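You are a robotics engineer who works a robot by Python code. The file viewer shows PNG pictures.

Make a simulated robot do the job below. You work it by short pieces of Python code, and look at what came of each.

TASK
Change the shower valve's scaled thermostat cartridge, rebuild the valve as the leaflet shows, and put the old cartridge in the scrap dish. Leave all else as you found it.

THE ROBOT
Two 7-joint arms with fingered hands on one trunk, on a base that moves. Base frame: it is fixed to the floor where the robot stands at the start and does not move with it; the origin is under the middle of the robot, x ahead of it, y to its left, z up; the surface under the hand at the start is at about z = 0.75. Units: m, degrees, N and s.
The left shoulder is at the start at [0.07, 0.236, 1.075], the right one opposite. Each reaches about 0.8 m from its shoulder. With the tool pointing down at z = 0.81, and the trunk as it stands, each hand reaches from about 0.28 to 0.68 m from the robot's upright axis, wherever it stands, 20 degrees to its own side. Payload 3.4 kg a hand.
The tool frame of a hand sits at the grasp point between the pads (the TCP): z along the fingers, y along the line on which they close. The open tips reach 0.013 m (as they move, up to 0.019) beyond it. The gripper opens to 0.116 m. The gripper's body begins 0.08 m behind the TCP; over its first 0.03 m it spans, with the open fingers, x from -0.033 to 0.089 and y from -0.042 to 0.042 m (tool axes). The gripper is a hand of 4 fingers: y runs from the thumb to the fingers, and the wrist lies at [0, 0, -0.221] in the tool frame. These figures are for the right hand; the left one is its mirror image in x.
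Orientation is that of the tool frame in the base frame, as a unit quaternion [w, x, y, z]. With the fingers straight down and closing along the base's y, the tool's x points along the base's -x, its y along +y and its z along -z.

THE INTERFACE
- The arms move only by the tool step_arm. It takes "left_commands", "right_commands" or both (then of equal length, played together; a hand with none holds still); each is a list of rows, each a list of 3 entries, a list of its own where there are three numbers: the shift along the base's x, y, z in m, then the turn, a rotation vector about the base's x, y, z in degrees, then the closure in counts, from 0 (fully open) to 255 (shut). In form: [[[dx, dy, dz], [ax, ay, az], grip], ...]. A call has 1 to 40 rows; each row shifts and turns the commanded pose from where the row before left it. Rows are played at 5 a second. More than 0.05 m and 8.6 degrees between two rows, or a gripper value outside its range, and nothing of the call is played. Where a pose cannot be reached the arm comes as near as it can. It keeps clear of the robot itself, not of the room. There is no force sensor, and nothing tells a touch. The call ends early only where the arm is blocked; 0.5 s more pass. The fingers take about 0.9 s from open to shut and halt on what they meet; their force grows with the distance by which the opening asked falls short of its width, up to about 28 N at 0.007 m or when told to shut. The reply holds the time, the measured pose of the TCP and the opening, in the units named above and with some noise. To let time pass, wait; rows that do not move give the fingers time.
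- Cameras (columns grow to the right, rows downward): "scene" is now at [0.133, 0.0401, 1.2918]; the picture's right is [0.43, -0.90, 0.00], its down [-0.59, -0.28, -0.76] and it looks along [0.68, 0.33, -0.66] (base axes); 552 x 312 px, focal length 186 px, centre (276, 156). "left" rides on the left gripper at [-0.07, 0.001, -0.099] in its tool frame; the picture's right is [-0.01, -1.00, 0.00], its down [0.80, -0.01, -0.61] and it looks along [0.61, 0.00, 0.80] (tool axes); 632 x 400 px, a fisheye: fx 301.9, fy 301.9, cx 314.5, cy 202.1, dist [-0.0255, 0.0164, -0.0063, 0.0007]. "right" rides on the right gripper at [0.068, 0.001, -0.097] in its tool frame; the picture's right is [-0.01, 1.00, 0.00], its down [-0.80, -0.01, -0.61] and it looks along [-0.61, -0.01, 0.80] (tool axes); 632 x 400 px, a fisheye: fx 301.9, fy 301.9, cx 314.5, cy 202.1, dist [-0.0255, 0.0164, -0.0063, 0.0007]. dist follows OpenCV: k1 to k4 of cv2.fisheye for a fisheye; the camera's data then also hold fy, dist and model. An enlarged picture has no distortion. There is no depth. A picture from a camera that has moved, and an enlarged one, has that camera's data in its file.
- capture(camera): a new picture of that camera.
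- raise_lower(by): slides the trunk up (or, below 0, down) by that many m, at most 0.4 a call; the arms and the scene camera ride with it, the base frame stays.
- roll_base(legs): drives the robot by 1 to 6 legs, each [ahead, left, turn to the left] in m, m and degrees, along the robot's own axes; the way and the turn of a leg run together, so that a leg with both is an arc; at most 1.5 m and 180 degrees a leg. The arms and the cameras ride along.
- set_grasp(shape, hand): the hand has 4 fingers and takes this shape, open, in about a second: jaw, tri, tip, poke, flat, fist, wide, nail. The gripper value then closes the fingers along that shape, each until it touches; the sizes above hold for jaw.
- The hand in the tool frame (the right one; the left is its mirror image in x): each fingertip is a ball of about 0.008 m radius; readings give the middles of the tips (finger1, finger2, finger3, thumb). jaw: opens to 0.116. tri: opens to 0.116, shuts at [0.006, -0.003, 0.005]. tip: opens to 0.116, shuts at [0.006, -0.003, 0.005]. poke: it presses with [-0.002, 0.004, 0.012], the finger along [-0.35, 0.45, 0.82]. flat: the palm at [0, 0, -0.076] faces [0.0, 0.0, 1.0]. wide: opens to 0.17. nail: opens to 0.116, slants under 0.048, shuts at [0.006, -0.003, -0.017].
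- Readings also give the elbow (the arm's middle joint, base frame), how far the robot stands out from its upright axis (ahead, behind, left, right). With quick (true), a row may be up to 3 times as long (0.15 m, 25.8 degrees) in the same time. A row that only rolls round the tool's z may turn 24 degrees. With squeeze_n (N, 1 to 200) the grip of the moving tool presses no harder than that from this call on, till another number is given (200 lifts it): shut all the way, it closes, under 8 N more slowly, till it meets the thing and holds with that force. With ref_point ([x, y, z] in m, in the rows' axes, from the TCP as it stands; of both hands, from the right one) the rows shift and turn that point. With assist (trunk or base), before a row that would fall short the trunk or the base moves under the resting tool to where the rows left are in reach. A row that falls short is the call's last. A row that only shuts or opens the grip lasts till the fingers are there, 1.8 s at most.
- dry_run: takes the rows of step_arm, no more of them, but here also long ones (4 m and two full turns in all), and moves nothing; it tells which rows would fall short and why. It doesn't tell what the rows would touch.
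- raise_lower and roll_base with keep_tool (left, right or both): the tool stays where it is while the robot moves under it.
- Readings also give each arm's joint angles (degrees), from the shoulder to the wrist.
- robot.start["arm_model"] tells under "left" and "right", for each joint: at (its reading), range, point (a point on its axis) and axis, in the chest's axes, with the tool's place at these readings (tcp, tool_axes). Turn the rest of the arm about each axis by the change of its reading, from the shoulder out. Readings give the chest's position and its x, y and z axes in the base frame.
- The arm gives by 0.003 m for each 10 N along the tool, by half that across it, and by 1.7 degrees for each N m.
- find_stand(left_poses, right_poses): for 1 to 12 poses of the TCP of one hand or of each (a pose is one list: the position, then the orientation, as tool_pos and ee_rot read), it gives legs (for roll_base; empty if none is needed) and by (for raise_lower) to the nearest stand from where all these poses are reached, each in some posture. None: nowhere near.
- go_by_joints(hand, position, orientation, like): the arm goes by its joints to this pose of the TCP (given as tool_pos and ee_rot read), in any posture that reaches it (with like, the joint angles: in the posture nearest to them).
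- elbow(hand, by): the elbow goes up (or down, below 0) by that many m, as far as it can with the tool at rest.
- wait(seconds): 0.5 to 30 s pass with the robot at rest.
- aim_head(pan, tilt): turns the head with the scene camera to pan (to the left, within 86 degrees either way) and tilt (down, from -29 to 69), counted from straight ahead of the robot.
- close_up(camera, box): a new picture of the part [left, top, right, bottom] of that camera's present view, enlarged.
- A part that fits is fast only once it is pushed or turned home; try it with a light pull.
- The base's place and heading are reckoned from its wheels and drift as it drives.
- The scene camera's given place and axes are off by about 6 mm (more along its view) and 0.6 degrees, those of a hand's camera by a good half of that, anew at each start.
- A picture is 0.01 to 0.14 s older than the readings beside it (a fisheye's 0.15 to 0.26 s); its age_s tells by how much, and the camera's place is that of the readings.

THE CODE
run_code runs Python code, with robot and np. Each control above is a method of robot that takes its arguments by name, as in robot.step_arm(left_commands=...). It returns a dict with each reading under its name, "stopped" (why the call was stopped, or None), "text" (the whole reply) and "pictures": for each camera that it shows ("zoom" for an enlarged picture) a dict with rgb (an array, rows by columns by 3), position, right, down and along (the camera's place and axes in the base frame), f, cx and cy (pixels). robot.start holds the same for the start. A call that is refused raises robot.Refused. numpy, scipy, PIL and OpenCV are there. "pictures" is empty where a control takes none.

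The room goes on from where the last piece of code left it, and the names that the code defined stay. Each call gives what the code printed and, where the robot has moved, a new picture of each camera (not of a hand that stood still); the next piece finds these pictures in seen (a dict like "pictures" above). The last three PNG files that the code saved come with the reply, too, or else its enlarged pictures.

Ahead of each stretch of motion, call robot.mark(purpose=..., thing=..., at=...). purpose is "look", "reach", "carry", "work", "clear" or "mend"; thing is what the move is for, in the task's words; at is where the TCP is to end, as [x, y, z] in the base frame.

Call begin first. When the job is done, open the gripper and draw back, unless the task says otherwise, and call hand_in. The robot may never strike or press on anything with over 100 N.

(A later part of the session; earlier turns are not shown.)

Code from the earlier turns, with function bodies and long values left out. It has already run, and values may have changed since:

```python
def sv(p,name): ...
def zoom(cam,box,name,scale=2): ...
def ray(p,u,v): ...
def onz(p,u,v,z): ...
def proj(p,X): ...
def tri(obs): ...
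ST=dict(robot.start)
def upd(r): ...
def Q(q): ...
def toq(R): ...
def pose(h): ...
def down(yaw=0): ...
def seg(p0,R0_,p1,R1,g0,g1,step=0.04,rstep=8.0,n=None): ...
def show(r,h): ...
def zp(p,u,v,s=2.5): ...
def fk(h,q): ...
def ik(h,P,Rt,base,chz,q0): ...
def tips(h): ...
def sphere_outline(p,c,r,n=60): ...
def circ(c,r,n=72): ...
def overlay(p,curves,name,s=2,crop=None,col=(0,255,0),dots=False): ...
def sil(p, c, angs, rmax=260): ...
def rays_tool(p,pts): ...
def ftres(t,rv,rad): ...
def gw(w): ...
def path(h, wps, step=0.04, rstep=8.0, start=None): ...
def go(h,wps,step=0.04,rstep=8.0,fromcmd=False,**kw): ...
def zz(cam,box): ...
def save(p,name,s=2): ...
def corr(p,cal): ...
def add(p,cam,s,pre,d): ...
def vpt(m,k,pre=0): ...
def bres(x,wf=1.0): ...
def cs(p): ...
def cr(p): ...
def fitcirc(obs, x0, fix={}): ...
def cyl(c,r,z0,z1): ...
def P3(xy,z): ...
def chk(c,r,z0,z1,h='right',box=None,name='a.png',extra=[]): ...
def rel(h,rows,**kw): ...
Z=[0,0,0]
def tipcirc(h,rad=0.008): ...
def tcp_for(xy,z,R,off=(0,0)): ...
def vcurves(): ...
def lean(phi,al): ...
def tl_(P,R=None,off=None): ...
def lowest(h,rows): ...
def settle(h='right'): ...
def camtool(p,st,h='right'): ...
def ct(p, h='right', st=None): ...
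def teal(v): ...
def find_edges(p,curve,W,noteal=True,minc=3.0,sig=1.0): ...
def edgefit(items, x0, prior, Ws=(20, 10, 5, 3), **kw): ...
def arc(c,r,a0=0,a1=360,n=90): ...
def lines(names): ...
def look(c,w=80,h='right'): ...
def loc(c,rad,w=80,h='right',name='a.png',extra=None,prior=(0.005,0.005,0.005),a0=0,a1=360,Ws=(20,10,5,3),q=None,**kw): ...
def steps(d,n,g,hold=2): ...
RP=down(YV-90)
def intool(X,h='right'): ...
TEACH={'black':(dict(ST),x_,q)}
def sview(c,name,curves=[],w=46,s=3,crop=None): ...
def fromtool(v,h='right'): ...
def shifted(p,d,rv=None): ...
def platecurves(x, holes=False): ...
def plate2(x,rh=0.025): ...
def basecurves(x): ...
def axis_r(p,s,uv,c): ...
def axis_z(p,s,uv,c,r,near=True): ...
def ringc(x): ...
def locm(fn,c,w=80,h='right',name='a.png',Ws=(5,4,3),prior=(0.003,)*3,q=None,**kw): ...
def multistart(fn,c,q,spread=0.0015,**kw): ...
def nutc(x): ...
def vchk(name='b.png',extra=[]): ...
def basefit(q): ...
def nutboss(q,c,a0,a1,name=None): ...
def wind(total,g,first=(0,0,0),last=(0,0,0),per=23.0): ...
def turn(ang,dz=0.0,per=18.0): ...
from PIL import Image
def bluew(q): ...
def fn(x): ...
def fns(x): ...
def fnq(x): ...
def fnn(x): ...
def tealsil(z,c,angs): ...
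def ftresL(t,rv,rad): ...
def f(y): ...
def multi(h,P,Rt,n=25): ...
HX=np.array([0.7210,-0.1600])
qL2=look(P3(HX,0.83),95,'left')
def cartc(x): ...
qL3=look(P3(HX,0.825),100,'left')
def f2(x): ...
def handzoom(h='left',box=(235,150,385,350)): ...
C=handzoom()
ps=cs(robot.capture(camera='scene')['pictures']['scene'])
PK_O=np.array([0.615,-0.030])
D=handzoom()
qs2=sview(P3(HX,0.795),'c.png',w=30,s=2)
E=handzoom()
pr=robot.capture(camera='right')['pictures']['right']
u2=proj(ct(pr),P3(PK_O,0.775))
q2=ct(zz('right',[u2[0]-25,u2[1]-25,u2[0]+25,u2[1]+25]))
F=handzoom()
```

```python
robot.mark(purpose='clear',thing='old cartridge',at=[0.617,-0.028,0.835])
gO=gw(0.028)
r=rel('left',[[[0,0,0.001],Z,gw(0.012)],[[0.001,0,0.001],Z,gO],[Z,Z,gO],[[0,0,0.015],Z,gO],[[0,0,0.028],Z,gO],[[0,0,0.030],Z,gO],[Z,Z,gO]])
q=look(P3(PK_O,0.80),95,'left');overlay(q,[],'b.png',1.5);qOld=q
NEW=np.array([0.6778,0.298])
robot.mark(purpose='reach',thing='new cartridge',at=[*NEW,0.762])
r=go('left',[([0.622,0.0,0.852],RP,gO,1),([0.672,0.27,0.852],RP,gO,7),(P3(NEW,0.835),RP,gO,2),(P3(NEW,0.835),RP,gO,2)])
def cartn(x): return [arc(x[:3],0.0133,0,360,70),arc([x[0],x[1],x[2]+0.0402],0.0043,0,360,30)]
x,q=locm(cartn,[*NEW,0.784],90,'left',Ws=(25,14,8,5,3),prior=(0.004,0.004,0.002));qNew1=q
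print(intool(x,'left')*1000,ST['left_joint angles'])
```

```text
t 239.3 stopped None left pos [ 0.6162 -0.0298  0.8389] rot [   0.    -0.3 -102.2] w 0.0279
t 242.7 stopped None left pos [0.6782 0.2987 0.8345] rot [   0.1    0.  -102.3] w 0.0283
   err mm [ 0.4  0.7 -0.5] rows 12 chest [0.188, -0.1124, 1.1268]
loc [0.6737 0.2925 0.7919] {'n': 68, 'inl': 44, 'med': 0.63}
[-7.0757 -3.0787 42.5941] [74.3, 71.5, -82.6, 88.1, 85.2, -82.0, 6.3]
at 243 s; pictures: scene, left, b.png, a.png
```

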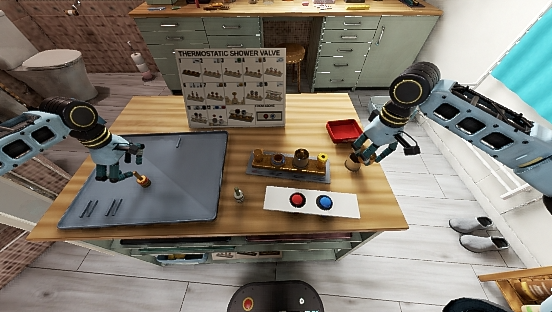

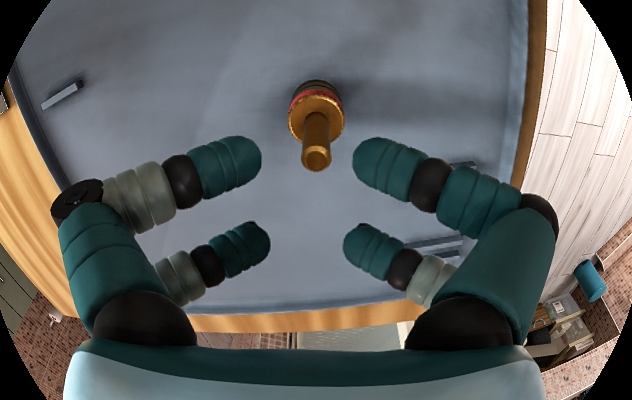

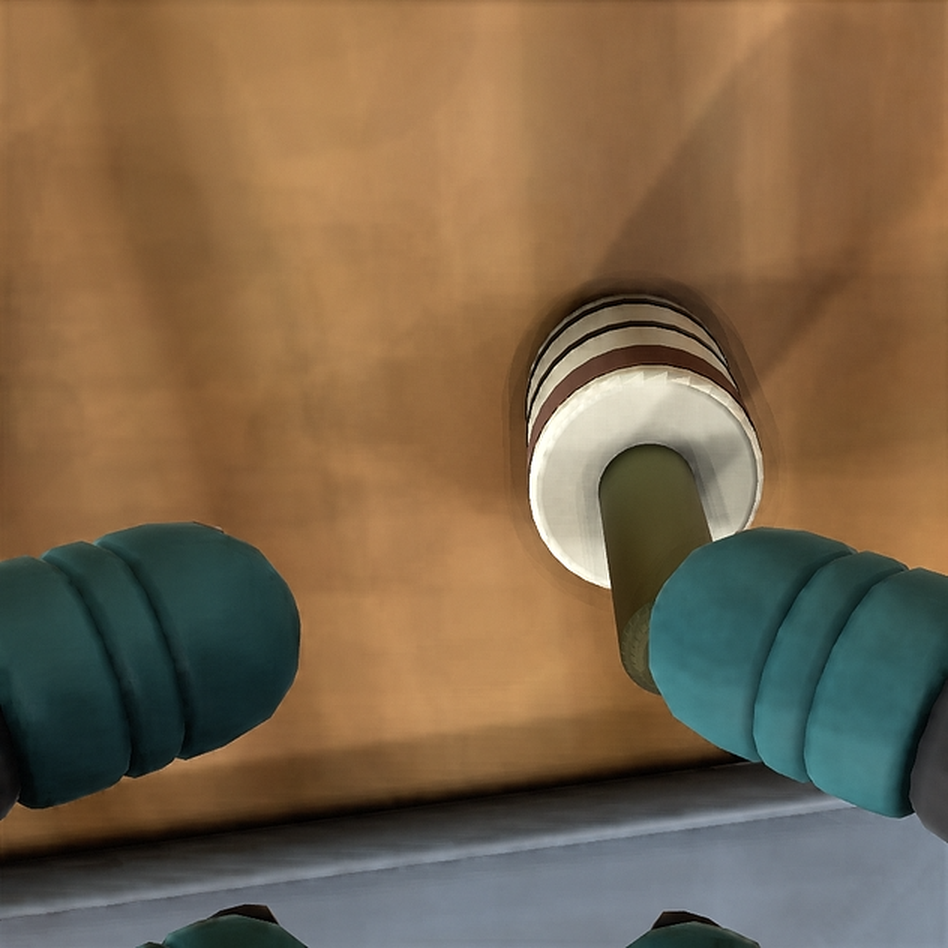

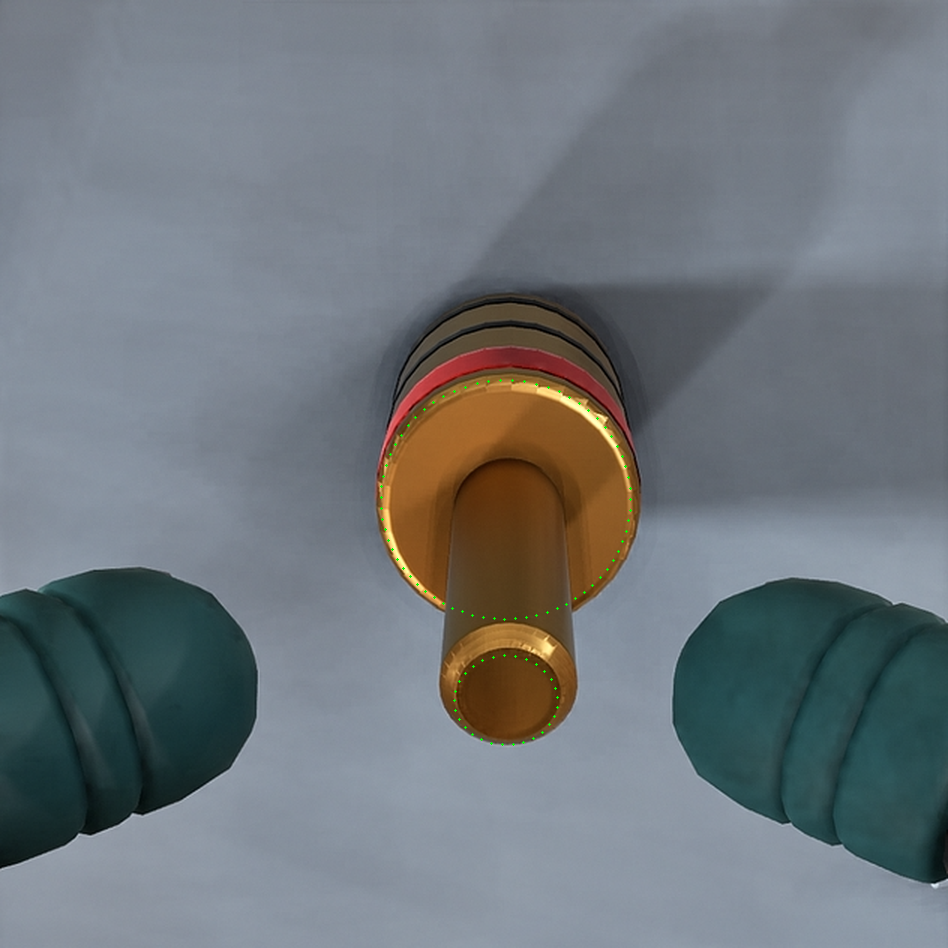

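```python
def cmodel(c,ang,P=None):
    # c: centre of the body's top; ang: direction (deg) from the axis to the camera
    c=np.array(c);dz=lambda h:c+[0,0,h]
    hb1,hb2,hs,rs,rb=P if P is not None else CP
    return [arc(dz(hb1),rb,ang-60,ang+60,30),arc(dz(hb2),rb,ang-55,ang+55,30),arc(c,0.006,ang-60,ang+60,14),arc(dz(hs),rs,0,360,30),arc(dz(-0.0012),0.0148,ang+75,ang+145,14),arc(dz(-0.0012),0.0148,ang-145,ang-75,14)]
CP=np.array([-0.003,-0.009,0.040,0.0044,0.0151])
def camang(q,c): d=np.array(q['position'])-np.array(c);return np.degrees(np.arctan2(d[1],d[0]))
a3=camang(qL3,P3(HX,0.8));a2=camang(qL2,P3(HX,0.8))
x,inf=edgefit([(qL2,lambda x:cmodel(x[:3],a2,x[3:8])),(qL3,lambda x:cmodel(x[:3]+x[8:11],a3,x[3:8]))],[0.7212,-0.1595,0.8075,*CP,0,0,0],[0.002]*3+[0.001,0.001,0.001,0.0003,0.0002]+[0.001]*3,Ws=(9,6,4,3));print(x,inf)
CP=x[3:8].copy();overlay(qL3,cmodel(x[:3]+x[8:11],a3),'c.png',1.5,dots=True)
def cfit(q,c0,name=None,prior=(0.003,0.003,0.003),Ws=(9,6,4,3)):
    best=None;o=np.array(q['position']);d=(np.array(c0)-o);d/=abs(d[2]);a=camang(q,c0)
    for s in (-0.004,0,0.004):
        x,inf=edgefit([(q,lambda x:cmodel(x,a))],np.array(c0)+d*s,prior,Ws=Ws)
        if best is None or inf['inl']>best[1]['inl']: best=(x,inf)
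    if name: overlay(q,cmodel(best[0],a),name,1.5,dots=True)
    print('cart',*best);return best[0]
xo=cfit(qOld,onz(qOld,647/1.5,480/1.5,0.781),'b.png')
xn=cfit(qNew1,onz(qNew1,509/1.5,503/1.5,0.784),'a.png')
```

```text
[ 0.7209 -0.1589  0.8078 -0.0031 -0.0103  0.04    0.0047  0.0146  0.0003 -0.0012 -0.0011] {'n': 235, 'inl': 194, 'med': 0.25}
cart [ 0.5957 -0.0228  0.7824] {'n': 103, 'inl': 100, 'med': 0.21}
cart [0.674  0.2948 0.7875] {'n': 119, 'inl': 79, 'med': 0.68}
at 243 s; pictures: c.png, b.png, a.png
```

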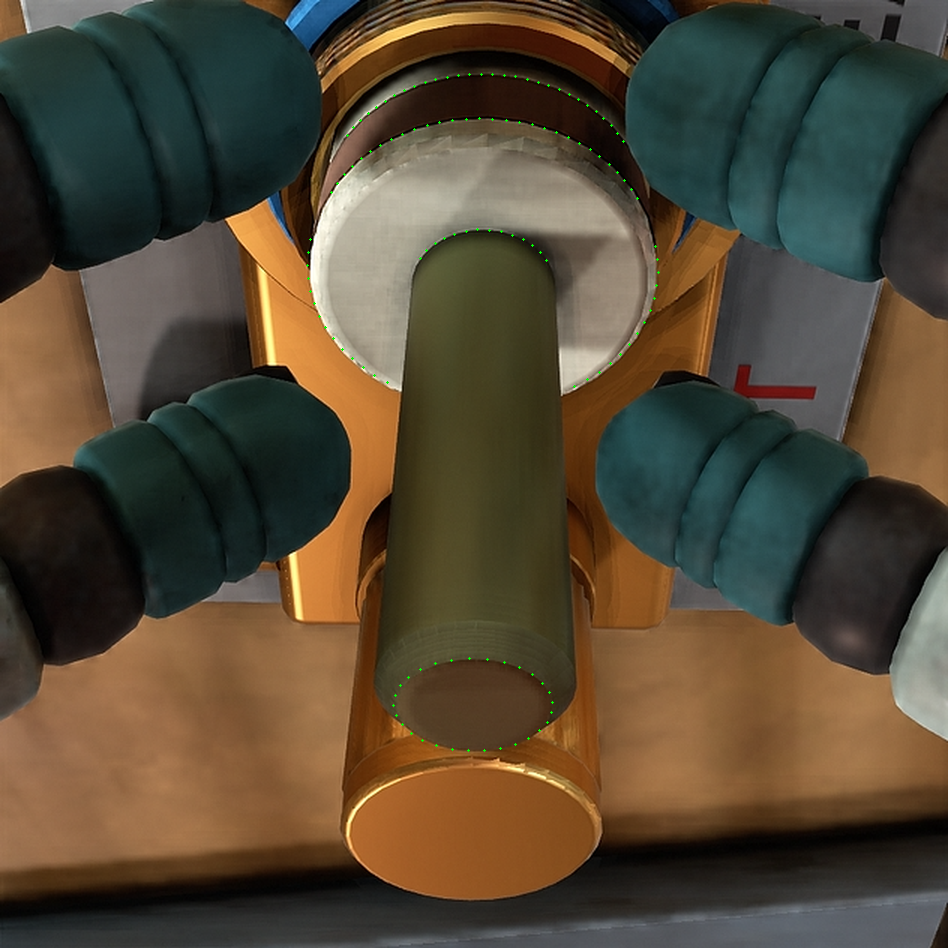

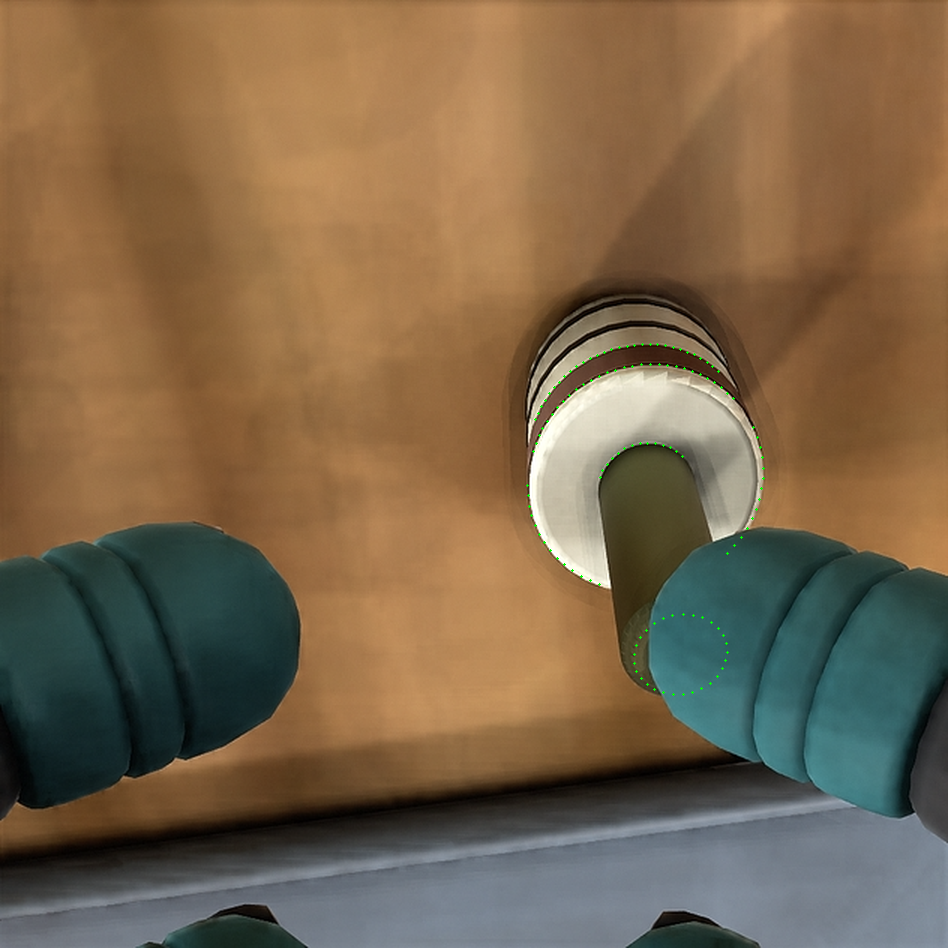

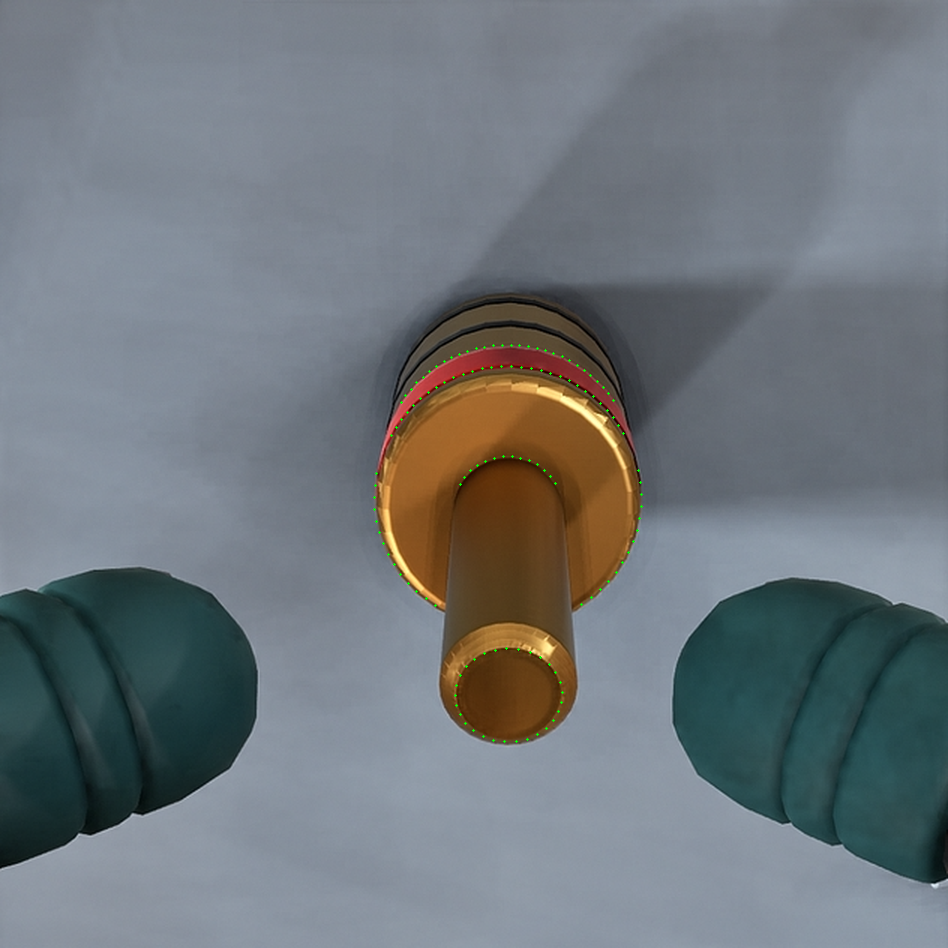

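```python
PK_O=xo[:2].copy();NEW=np.array([0.674,0.2953])
r=go('left',[(P3(NEW,0.815),RP,gO,1),(P3(NEW,0.775),RP,gO,2),(P3(NEW,0.7640),RP,gO,1),(P3(NEW,0.7640),RP,gO,2)])
q=look(P3(NEW,0.805),100,'left');xn=cfit(q,P3(NEW,0.7868),'a.png',Ws=(20,12,6,4,3))
print(intool(xn,'left')*1000,ST['left_fingertips'])
```

```text
t 244.0 stopped None left pos [0.6726 0.2953 0.7627] rot [   0.     0.1 -101.9] w 0.0283
   err mm [-1.4  0.  -1.3] rows 6 chest [0.1881, -0.1124, 1.1268]
cart [0.6745 0.2952 0.7855] {'n': 115, 'inl': 75, 'med': 0.81}
[  0.3078   1.8554 -22.763 ] [[-0.0194, 0.0223, -0.0167], [0.0186, 0.0217, -0.0175], [0.0187, -0.0216, -0.0184], [-0.019, -0.0214, -0.0167]]
at 244 s; pictures: scene, left, a.png
```

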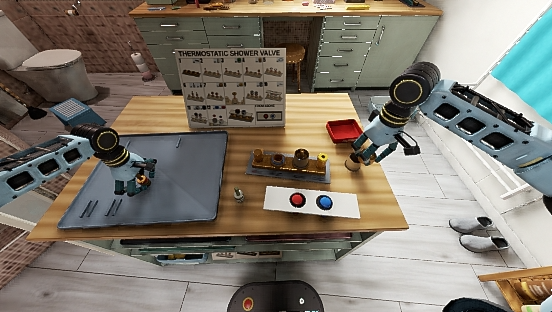

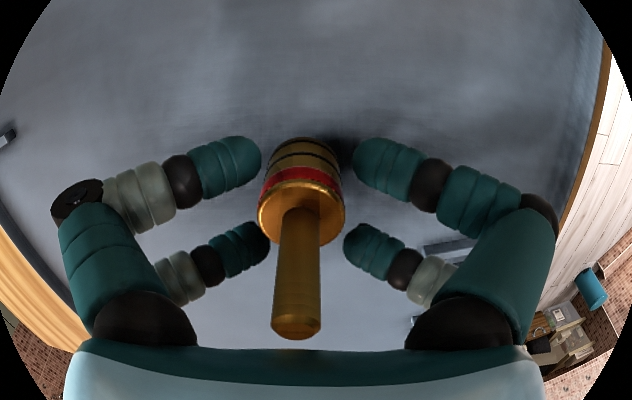

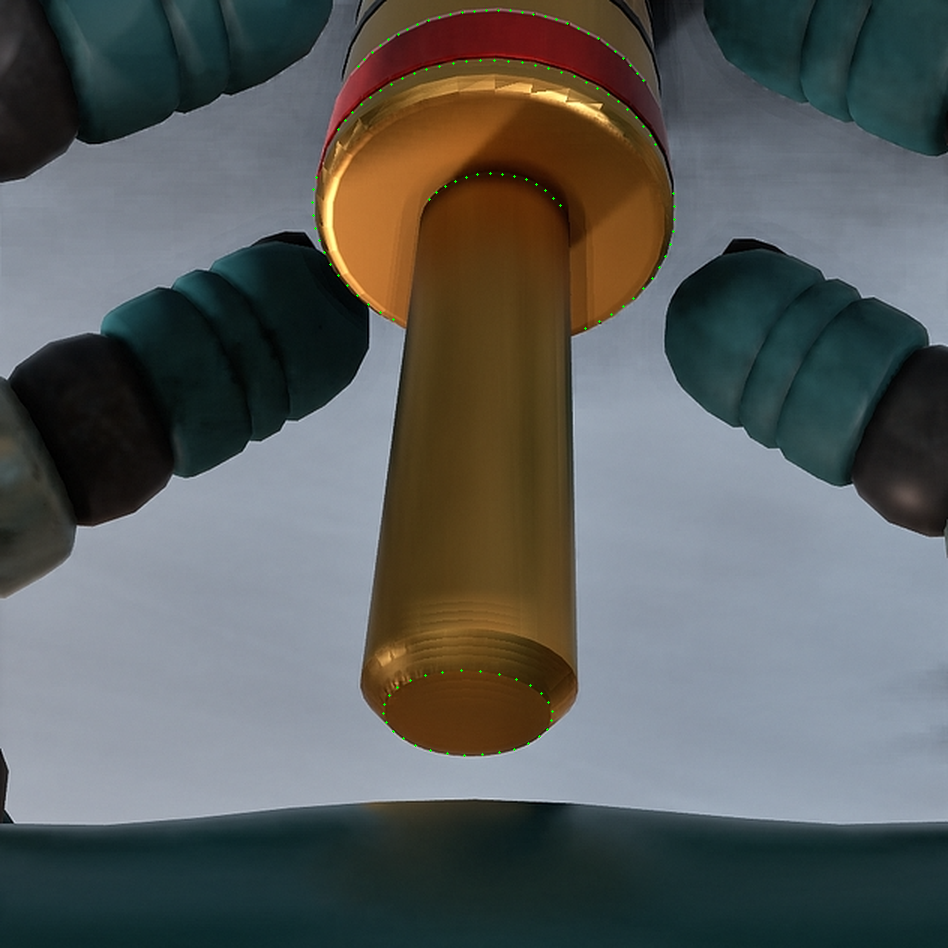

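```python
d=pose('left')[1].apply([0.0002,0.0016,0]);d[2]=0
gC=gw(0.002)
r=rel('left',[[d.tolist(),Z,gw(0.02)],[Z,Z,gw(0.012)],[Z,Z,gC],[Z,Z,gC],[Z,Z,gC]],squeeze_n=10)
print(ST['left_fingertips']);tipcirc('left')
q=look(P3(NEW,0.80),110,'left');xn=cfit(q,fromtool([0,0,-0.0228],'left'),'a.png',Ws=(14,8,4,3));print(intool(xn,'left')*1000)
```

```text
t 246.6 stopped None left pos [0.674  0.2949 0.7622] rot [   0.     0.  -101.9] w 0.0031
[[-0.0185, 0.0068, -0.0191], [0.0188, 0.0076, -0.02], [0.0193, -0.0072, -0.0202], [-0.0187, -0.0078, -0.0188]]
tips centre [0.6735 0.2953] r 0.0122 res [-0.1  0.1 -0.1  0.1] z [0.7813 0.7822 0.7824 0.781 ]
cart [0.6739 0.2949 0.7872] {'n': 64, 'inl': 44, 'med': 0.46}
[ -0.0097  -0.1157 -25.0301]
at 247 s; pictures: scene, left, a.png
```

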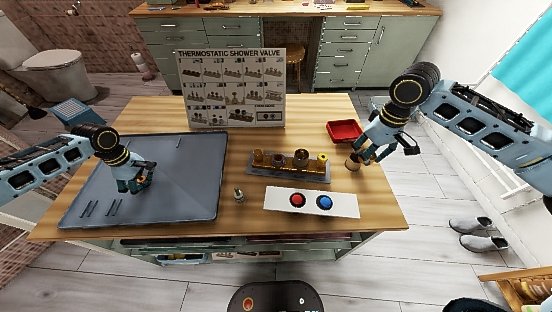

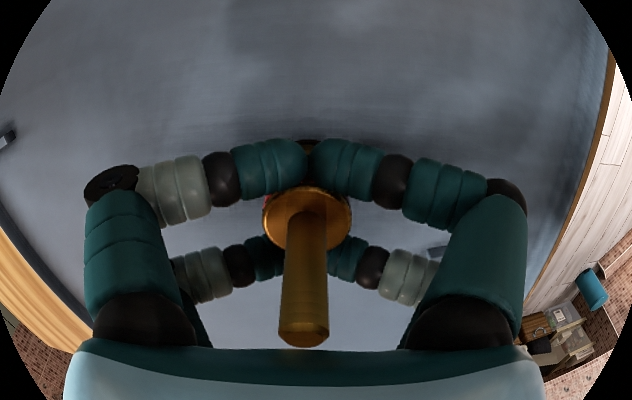

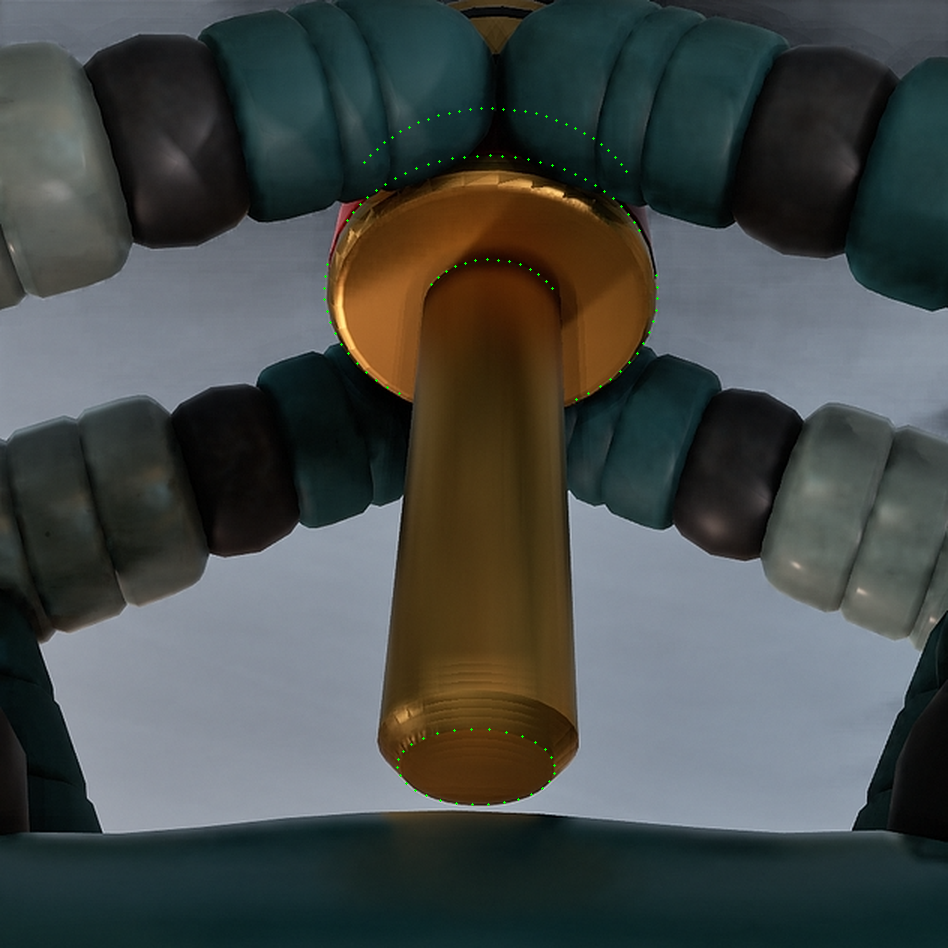

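```python
robot.mark(purpose='carry',thing='new cartridge',at=[*HX,0.787])
HXL=np.array([0.7212,-0.1598])
r=go('left',[(P3(NEW,0.772),RP,gC,2),(P3(NEW,0.80),RP,gC,1),([0.678,0.27,0.835],RP,gC,1),([0.69,0.15,0.85],RP,gC,3),([0.718,-0.13,0.85],RP,gC,8),(P3(HXL,0.838),RP,gC,2),(P3(HXL,0.818),RP,gC,2),(P3(HXL,0.818),RP,gC,2)])
print(ST['left_fingertips'])
q=look(fromtool([0,0,-0.04],'left'),110,'left');xn=cfit(q,fromtool([0,0,-0.025],'left'),'a.png',Ws=(14,8,4,3));print(intool(xn,'left')*1000)
qb_=look(P3(HXL,0.79),70,'left');overlay(qb_,[arc(P3(HXL,0.782),0.0285),arc(P3(HXL,0.7965),0.018)],'b.png',1.5,dots=True)
pr=robot.capture(camera='right')['pictures']['right'];uv=proj(ct(pr),P3(HX,0.81))
q2=ct(zz('right',[uv[0]-30,uv[1]-30,uv[0]+30,uv[1]+30]));overlay(q2,[],'c.png',1.5)
```

```text
t 251.9 stopped None left pos [ 0.7234 -0.1606  0.8193] rot [   0.1    0.  -101.9] w 0.002
   err mm [ 2.2 -0.8  1.3] rows 21 chest [0.1878, -0.1144, 1.124]
[[-0.0185, 0.0068, -0.0191], [0.0188, 0.0076, -0.02], [0.0194, -0.0072, -0.0187], [-0.0195, -0.0071, -0.0198]]
cart [ 0.7239 -0.1596  0.8433] {'n': 57, 'inl': 45, 'med': 0.49}
[  1.07     0.3083 -23.9772]
at 252 s; pictures: scene, left, a.png, b.png, c.png
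```

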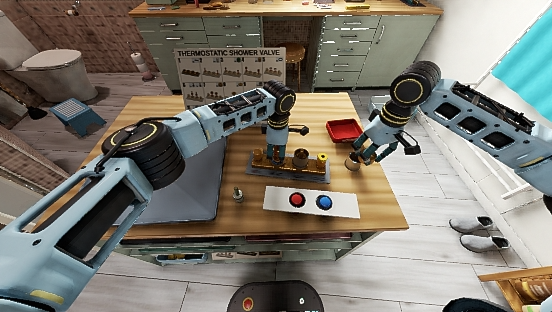

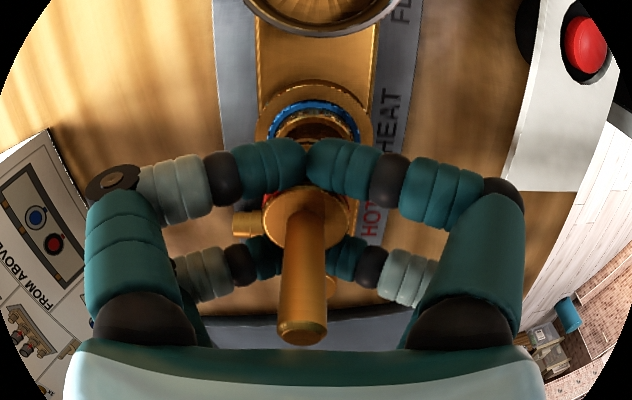

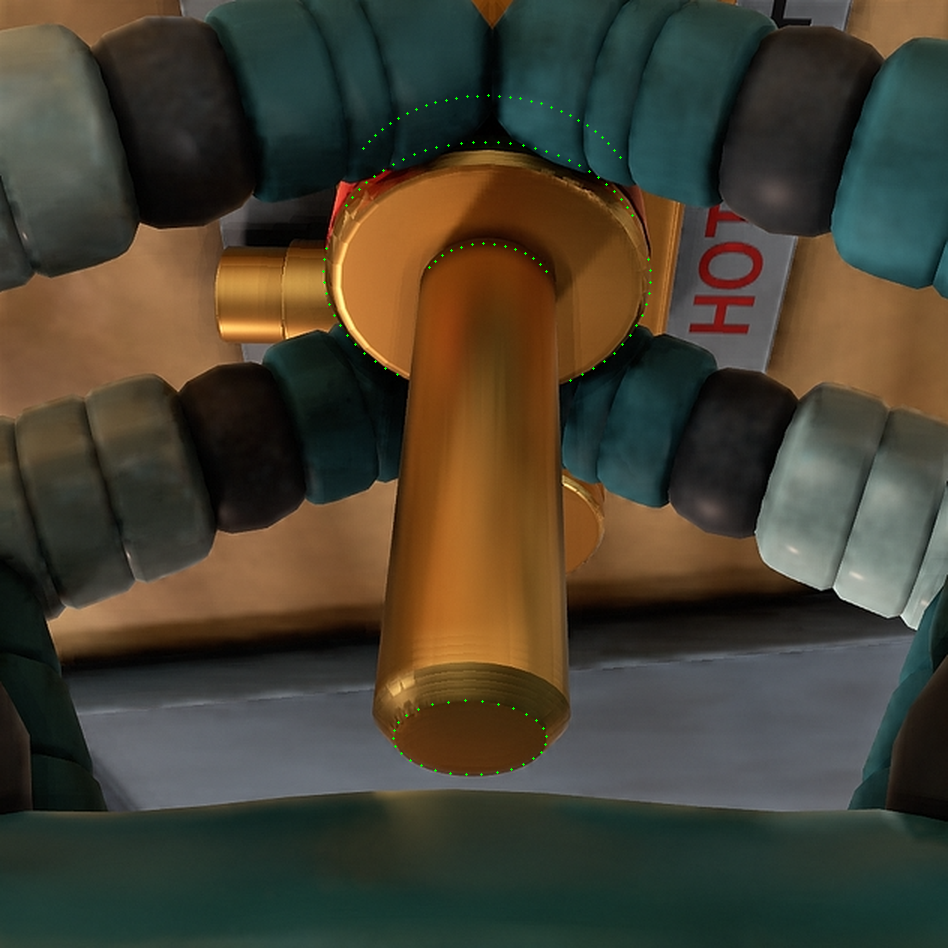

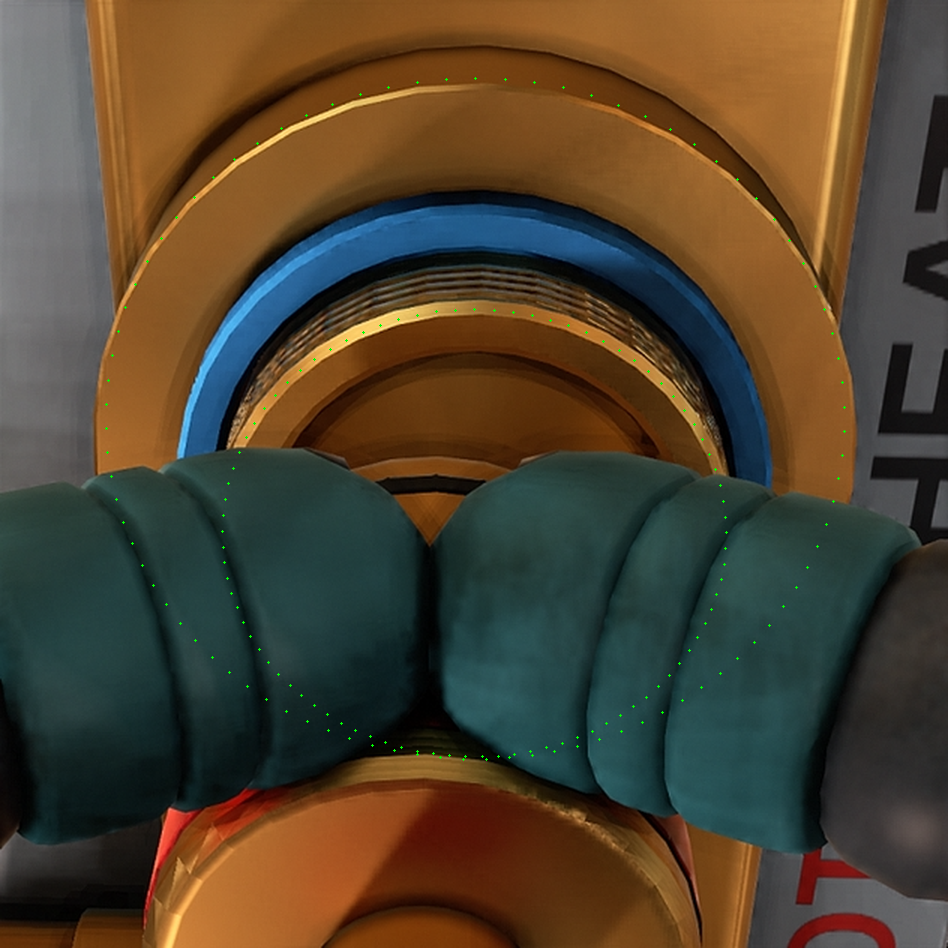

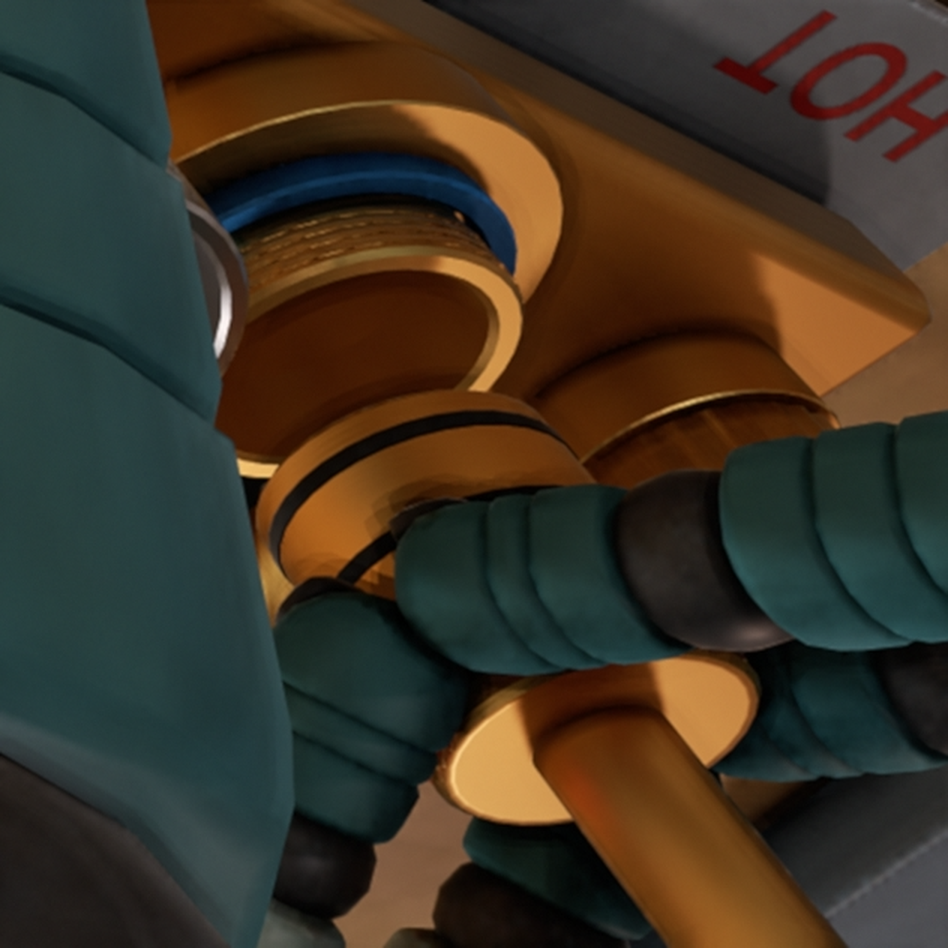

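```python
r=rel('left',[[[-0.0022,0.0008,-0.006],Z,gC],[[0,0,-0.005],Z,gC],[Z,Z,gC],[Z,Z,gC]])
def bossc(x,a,w=60): return [arc([x[0],x[1],x[2]],0.0288,a-w,a+w,50),arc([x[0],x[1],x[2]+0.0145],0.0177,a-45,a+45,30),arc([x[0],x[1],x[2]+0.002],0.0222,a-w+10,a+w-10,40)]
qb_=look(P3(HXL,0.79),70,'left');a=camang(qb_,P3(HXL,0.79))
xb,inf=edgefit([(qb_,lambda x:bossc(x,a))],P3(HXL,0.782),[0.002,0.002,0.0007],Ws=(10,6,4));print(xb,inf,'in tool',intool(xb,'left')*1000)
overlay(qb_,bossc(xb,a)+[arc(fromtool([0,0.0003,0.0055],'left'),0.0146)],'b.png',1.5,dots=True)
q2=ct(zz('right',[uv[0]-30,uv[1]-30,uv[0]+30,uv[1]+30]));overlay(q2,[],'c.png',1.5)
```

```text
t 252.8 stopped None left pos [ 0.7206 -0.1584  0.8085] rot [   0.     0.1 -101.9] w 0.002
[ 0.7201 -0.1598  0.7825] {'n': 90, 'inl': 71, 'med': 0.46} in tool [-1.4816 -0.1214 26.0161]
at 253 s; pictures: scene, left, b.png, c.png
```

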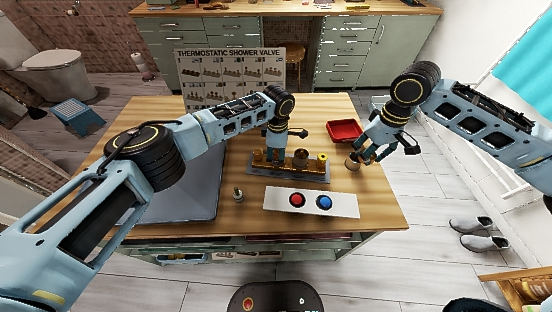

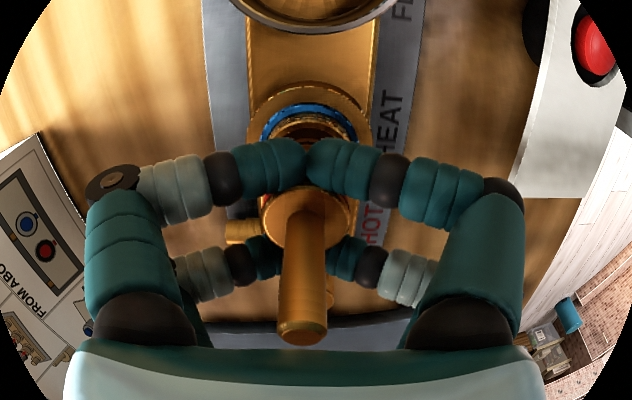

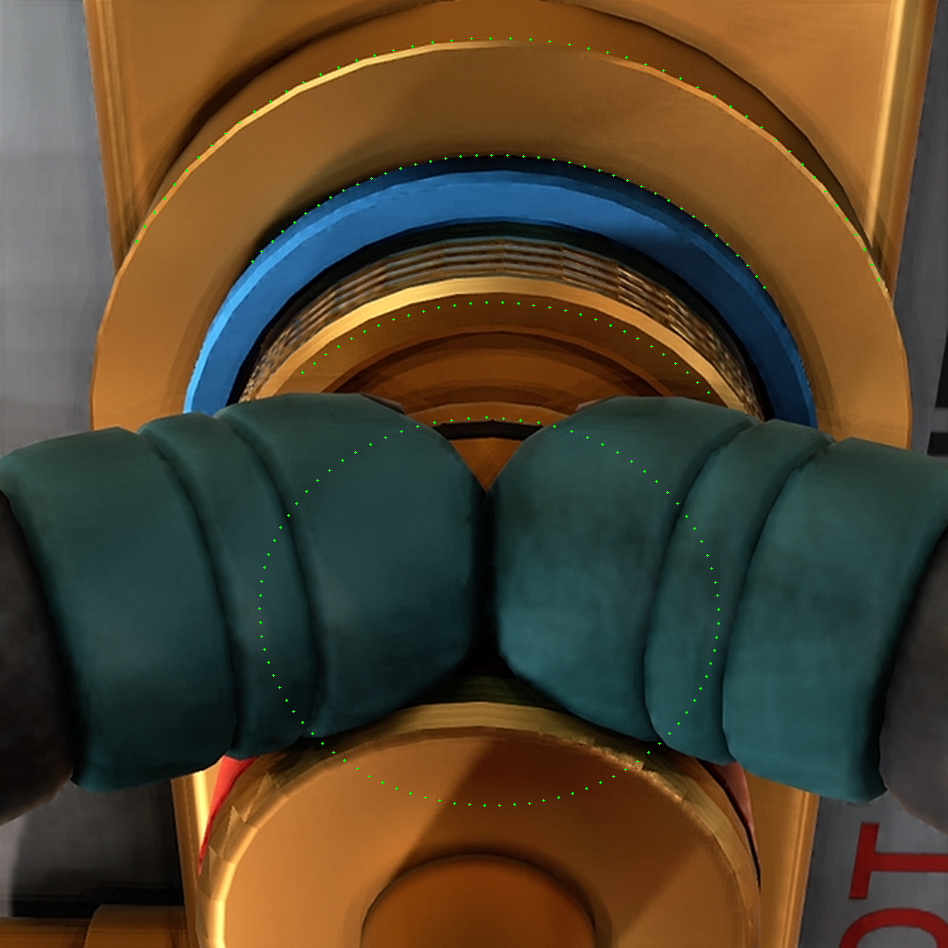

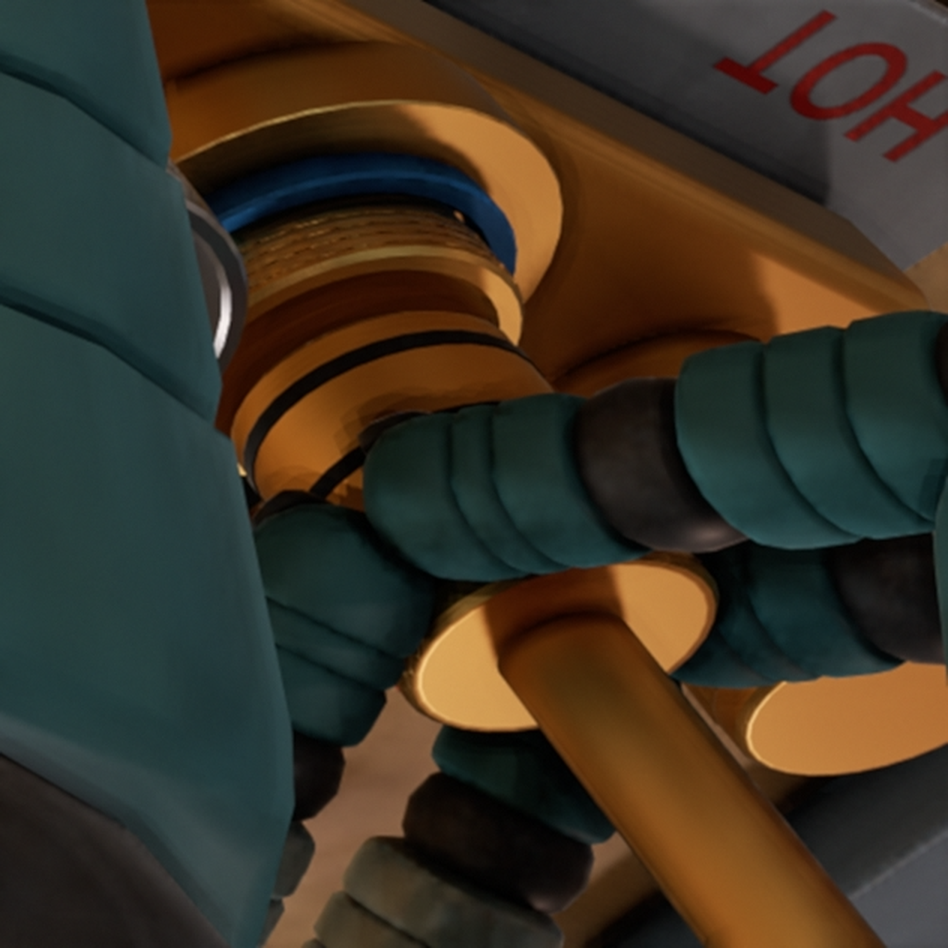

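```python
r=rel('left',[[[-0.0003,-0.0014,-0.002],Z,gC],[[0,0,-0.002],Z,gC],[[0,0,-0.002],Z,gC],[[0,0,-0.002],Z,gC],[[0,0,-0.003],Z,gC],[[0,0,-0.003],Z,gC],[[0,0,-0.003],Z,gC],[[0,0,-0.003],Z,gC],[Z,Z,gC],[Z,Z,gC]])
print(ST['left_fingertips'])
q=look(fromtool([0,0,-0.035],'left'),110,'left');xn=cfit(q,fromtool([0,0,-0.025],'left'),'a.png',Ws=(14,8,4,3));print(intool(xn,'left')*1000)
q2=ct(zz('right',[uv[0]-30,uv[1]-30,uv[0]+30,uv[1]+30]));overlay(q2,[],'c.png',1.5)
```

```text
t 254.9 stopped None left pos [ 0.7202 -0.1597  0.7892] rot [   0.     0.1 -101.9] w 0.0019
[[-0.0185, 0.0068, -0.0191], [0.0188, 0.0076, -0.02], [0.0194, -0.0072, -0.0187], [-0.0195, -0.0071, -0.0198]]
cart [ 0.721  -0.1584  0.813 ] {'n': 63, 'inl': 44, 'med': 0.53}
[  1.472    0.4669 -23.7963]
at 255 s; pictures: scene, left, a.png, c.png
```

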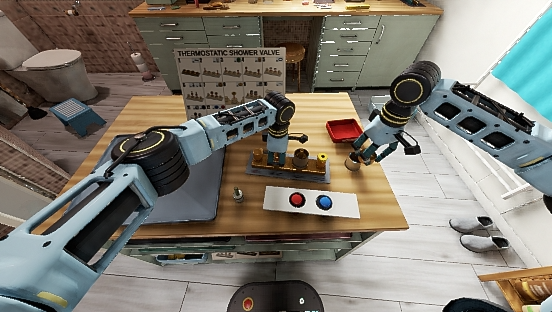

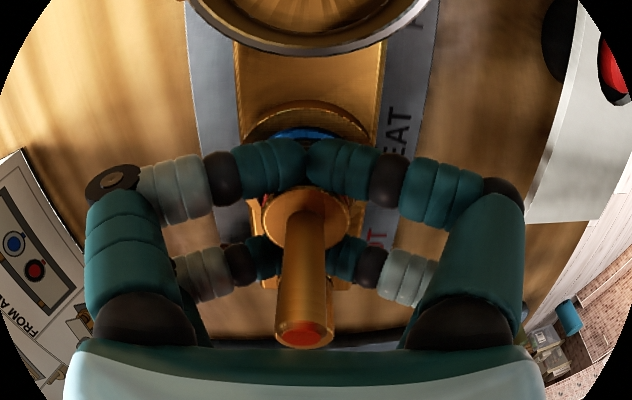

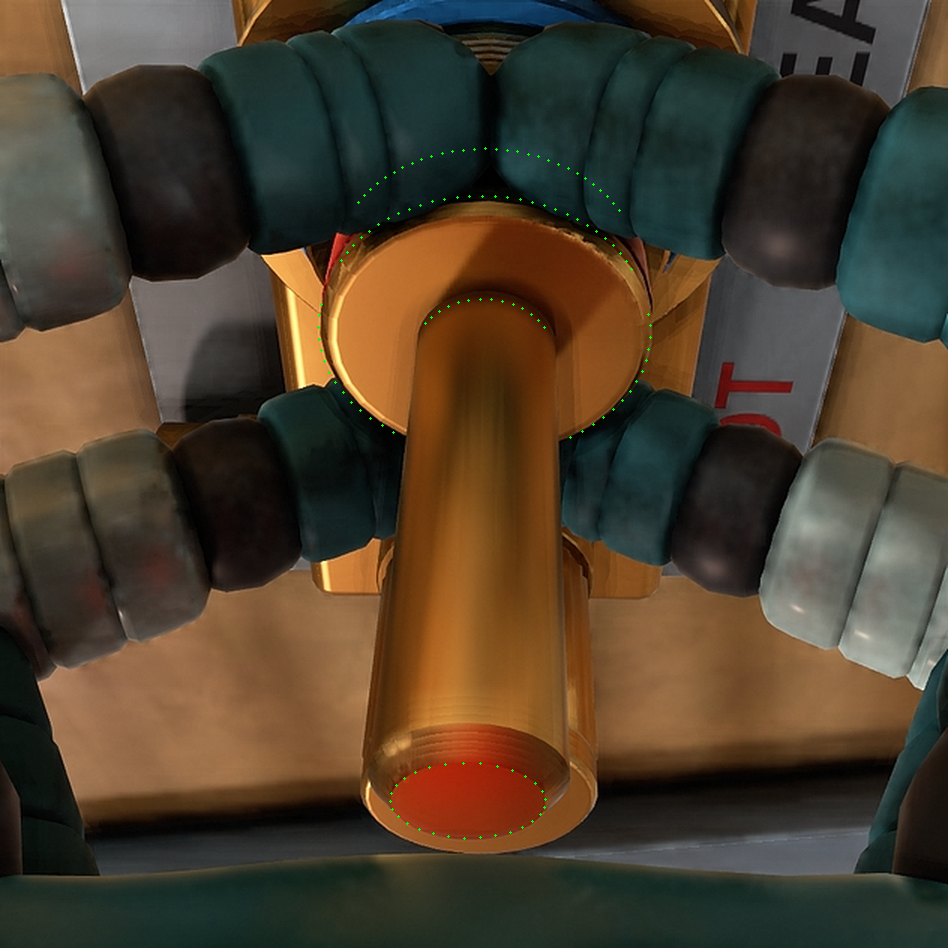

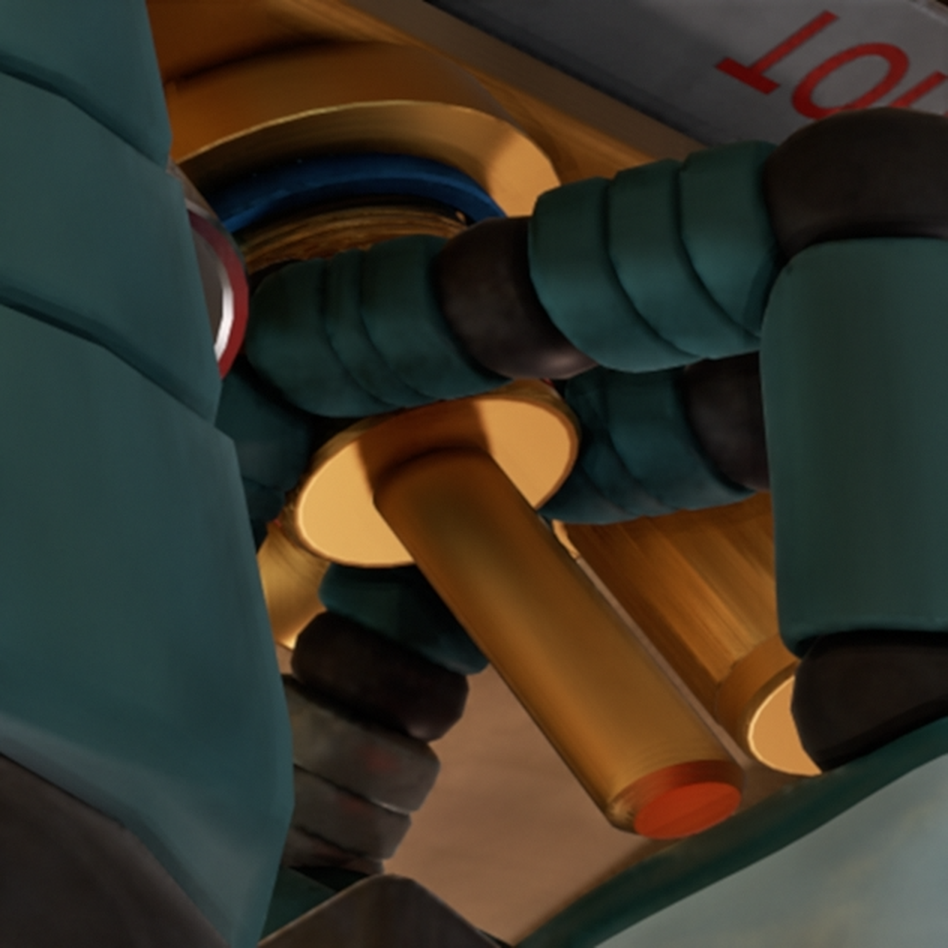

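```python
r=rel('left',[[[0,0,-0.0015],Z,gC]]*2+[[Z,Z,gC]]*2)
print(ST['left_fingertips'])
q=look(fromtool([0,0,-0.035],'left'),110,'left');xn=cfit(q,fromtool([0,0,-0.0245],'left'),None,Ws=(14,8,4,3));print(intool(xn,'left')*1000)
r=rel('left',[[Z,Z,gw(0.007)],[Z,Z,gw(0.013)],[[0,0,0.002],Z,gw(0.02)],[[0,0,0.003],Z,gw(0.02)],[Z,Z,gw(0.02)],[Z,Z,gw(0.02)]])
q=look(P3(HX,0.825),100,'left');xn=cfit(q,P3(HXL,0.809),'a.png',Ws=(14,8,4,3));print(intool(xn,'left')*1000)
q2=ct(zz('right',[uv[0]-30,uv[1]-30,uv[0]+30,uv[1]+30]));overlay(q2,[],'c.png',1.5)
```

```text
t 255.8 stopped None left pos [ 0.7198 -0.1595  0.7875] rot [   0.     0.  -101.9] w 0.0019
[[-0.0185, 0.0068, -0.0191], [0.0188, 0.0076, -0.02], [0.0194, -0.0072, -0.0187], [-0.0195, -0.0071, -0.0198]]
cart [ 0.7205 -0.1581  0.8114] {'n': 64, 'inl': 47, 'med': 0.44}
[  1.5643   0.4126 -23.8619]
t 258.0 stopped None left pos [ 0.7193 -0.1614  0.7901] rot [   0.1    0.  -101.9] w 0.0206
cart [ 0.7212 -0.1606  0.8079] {'n': 110, 'inl': 71, 'med': 0.62}
[  1.2297   1.7052 -17.808 ]
at 258 s; pictures: scene, left, a.png, c.png
```

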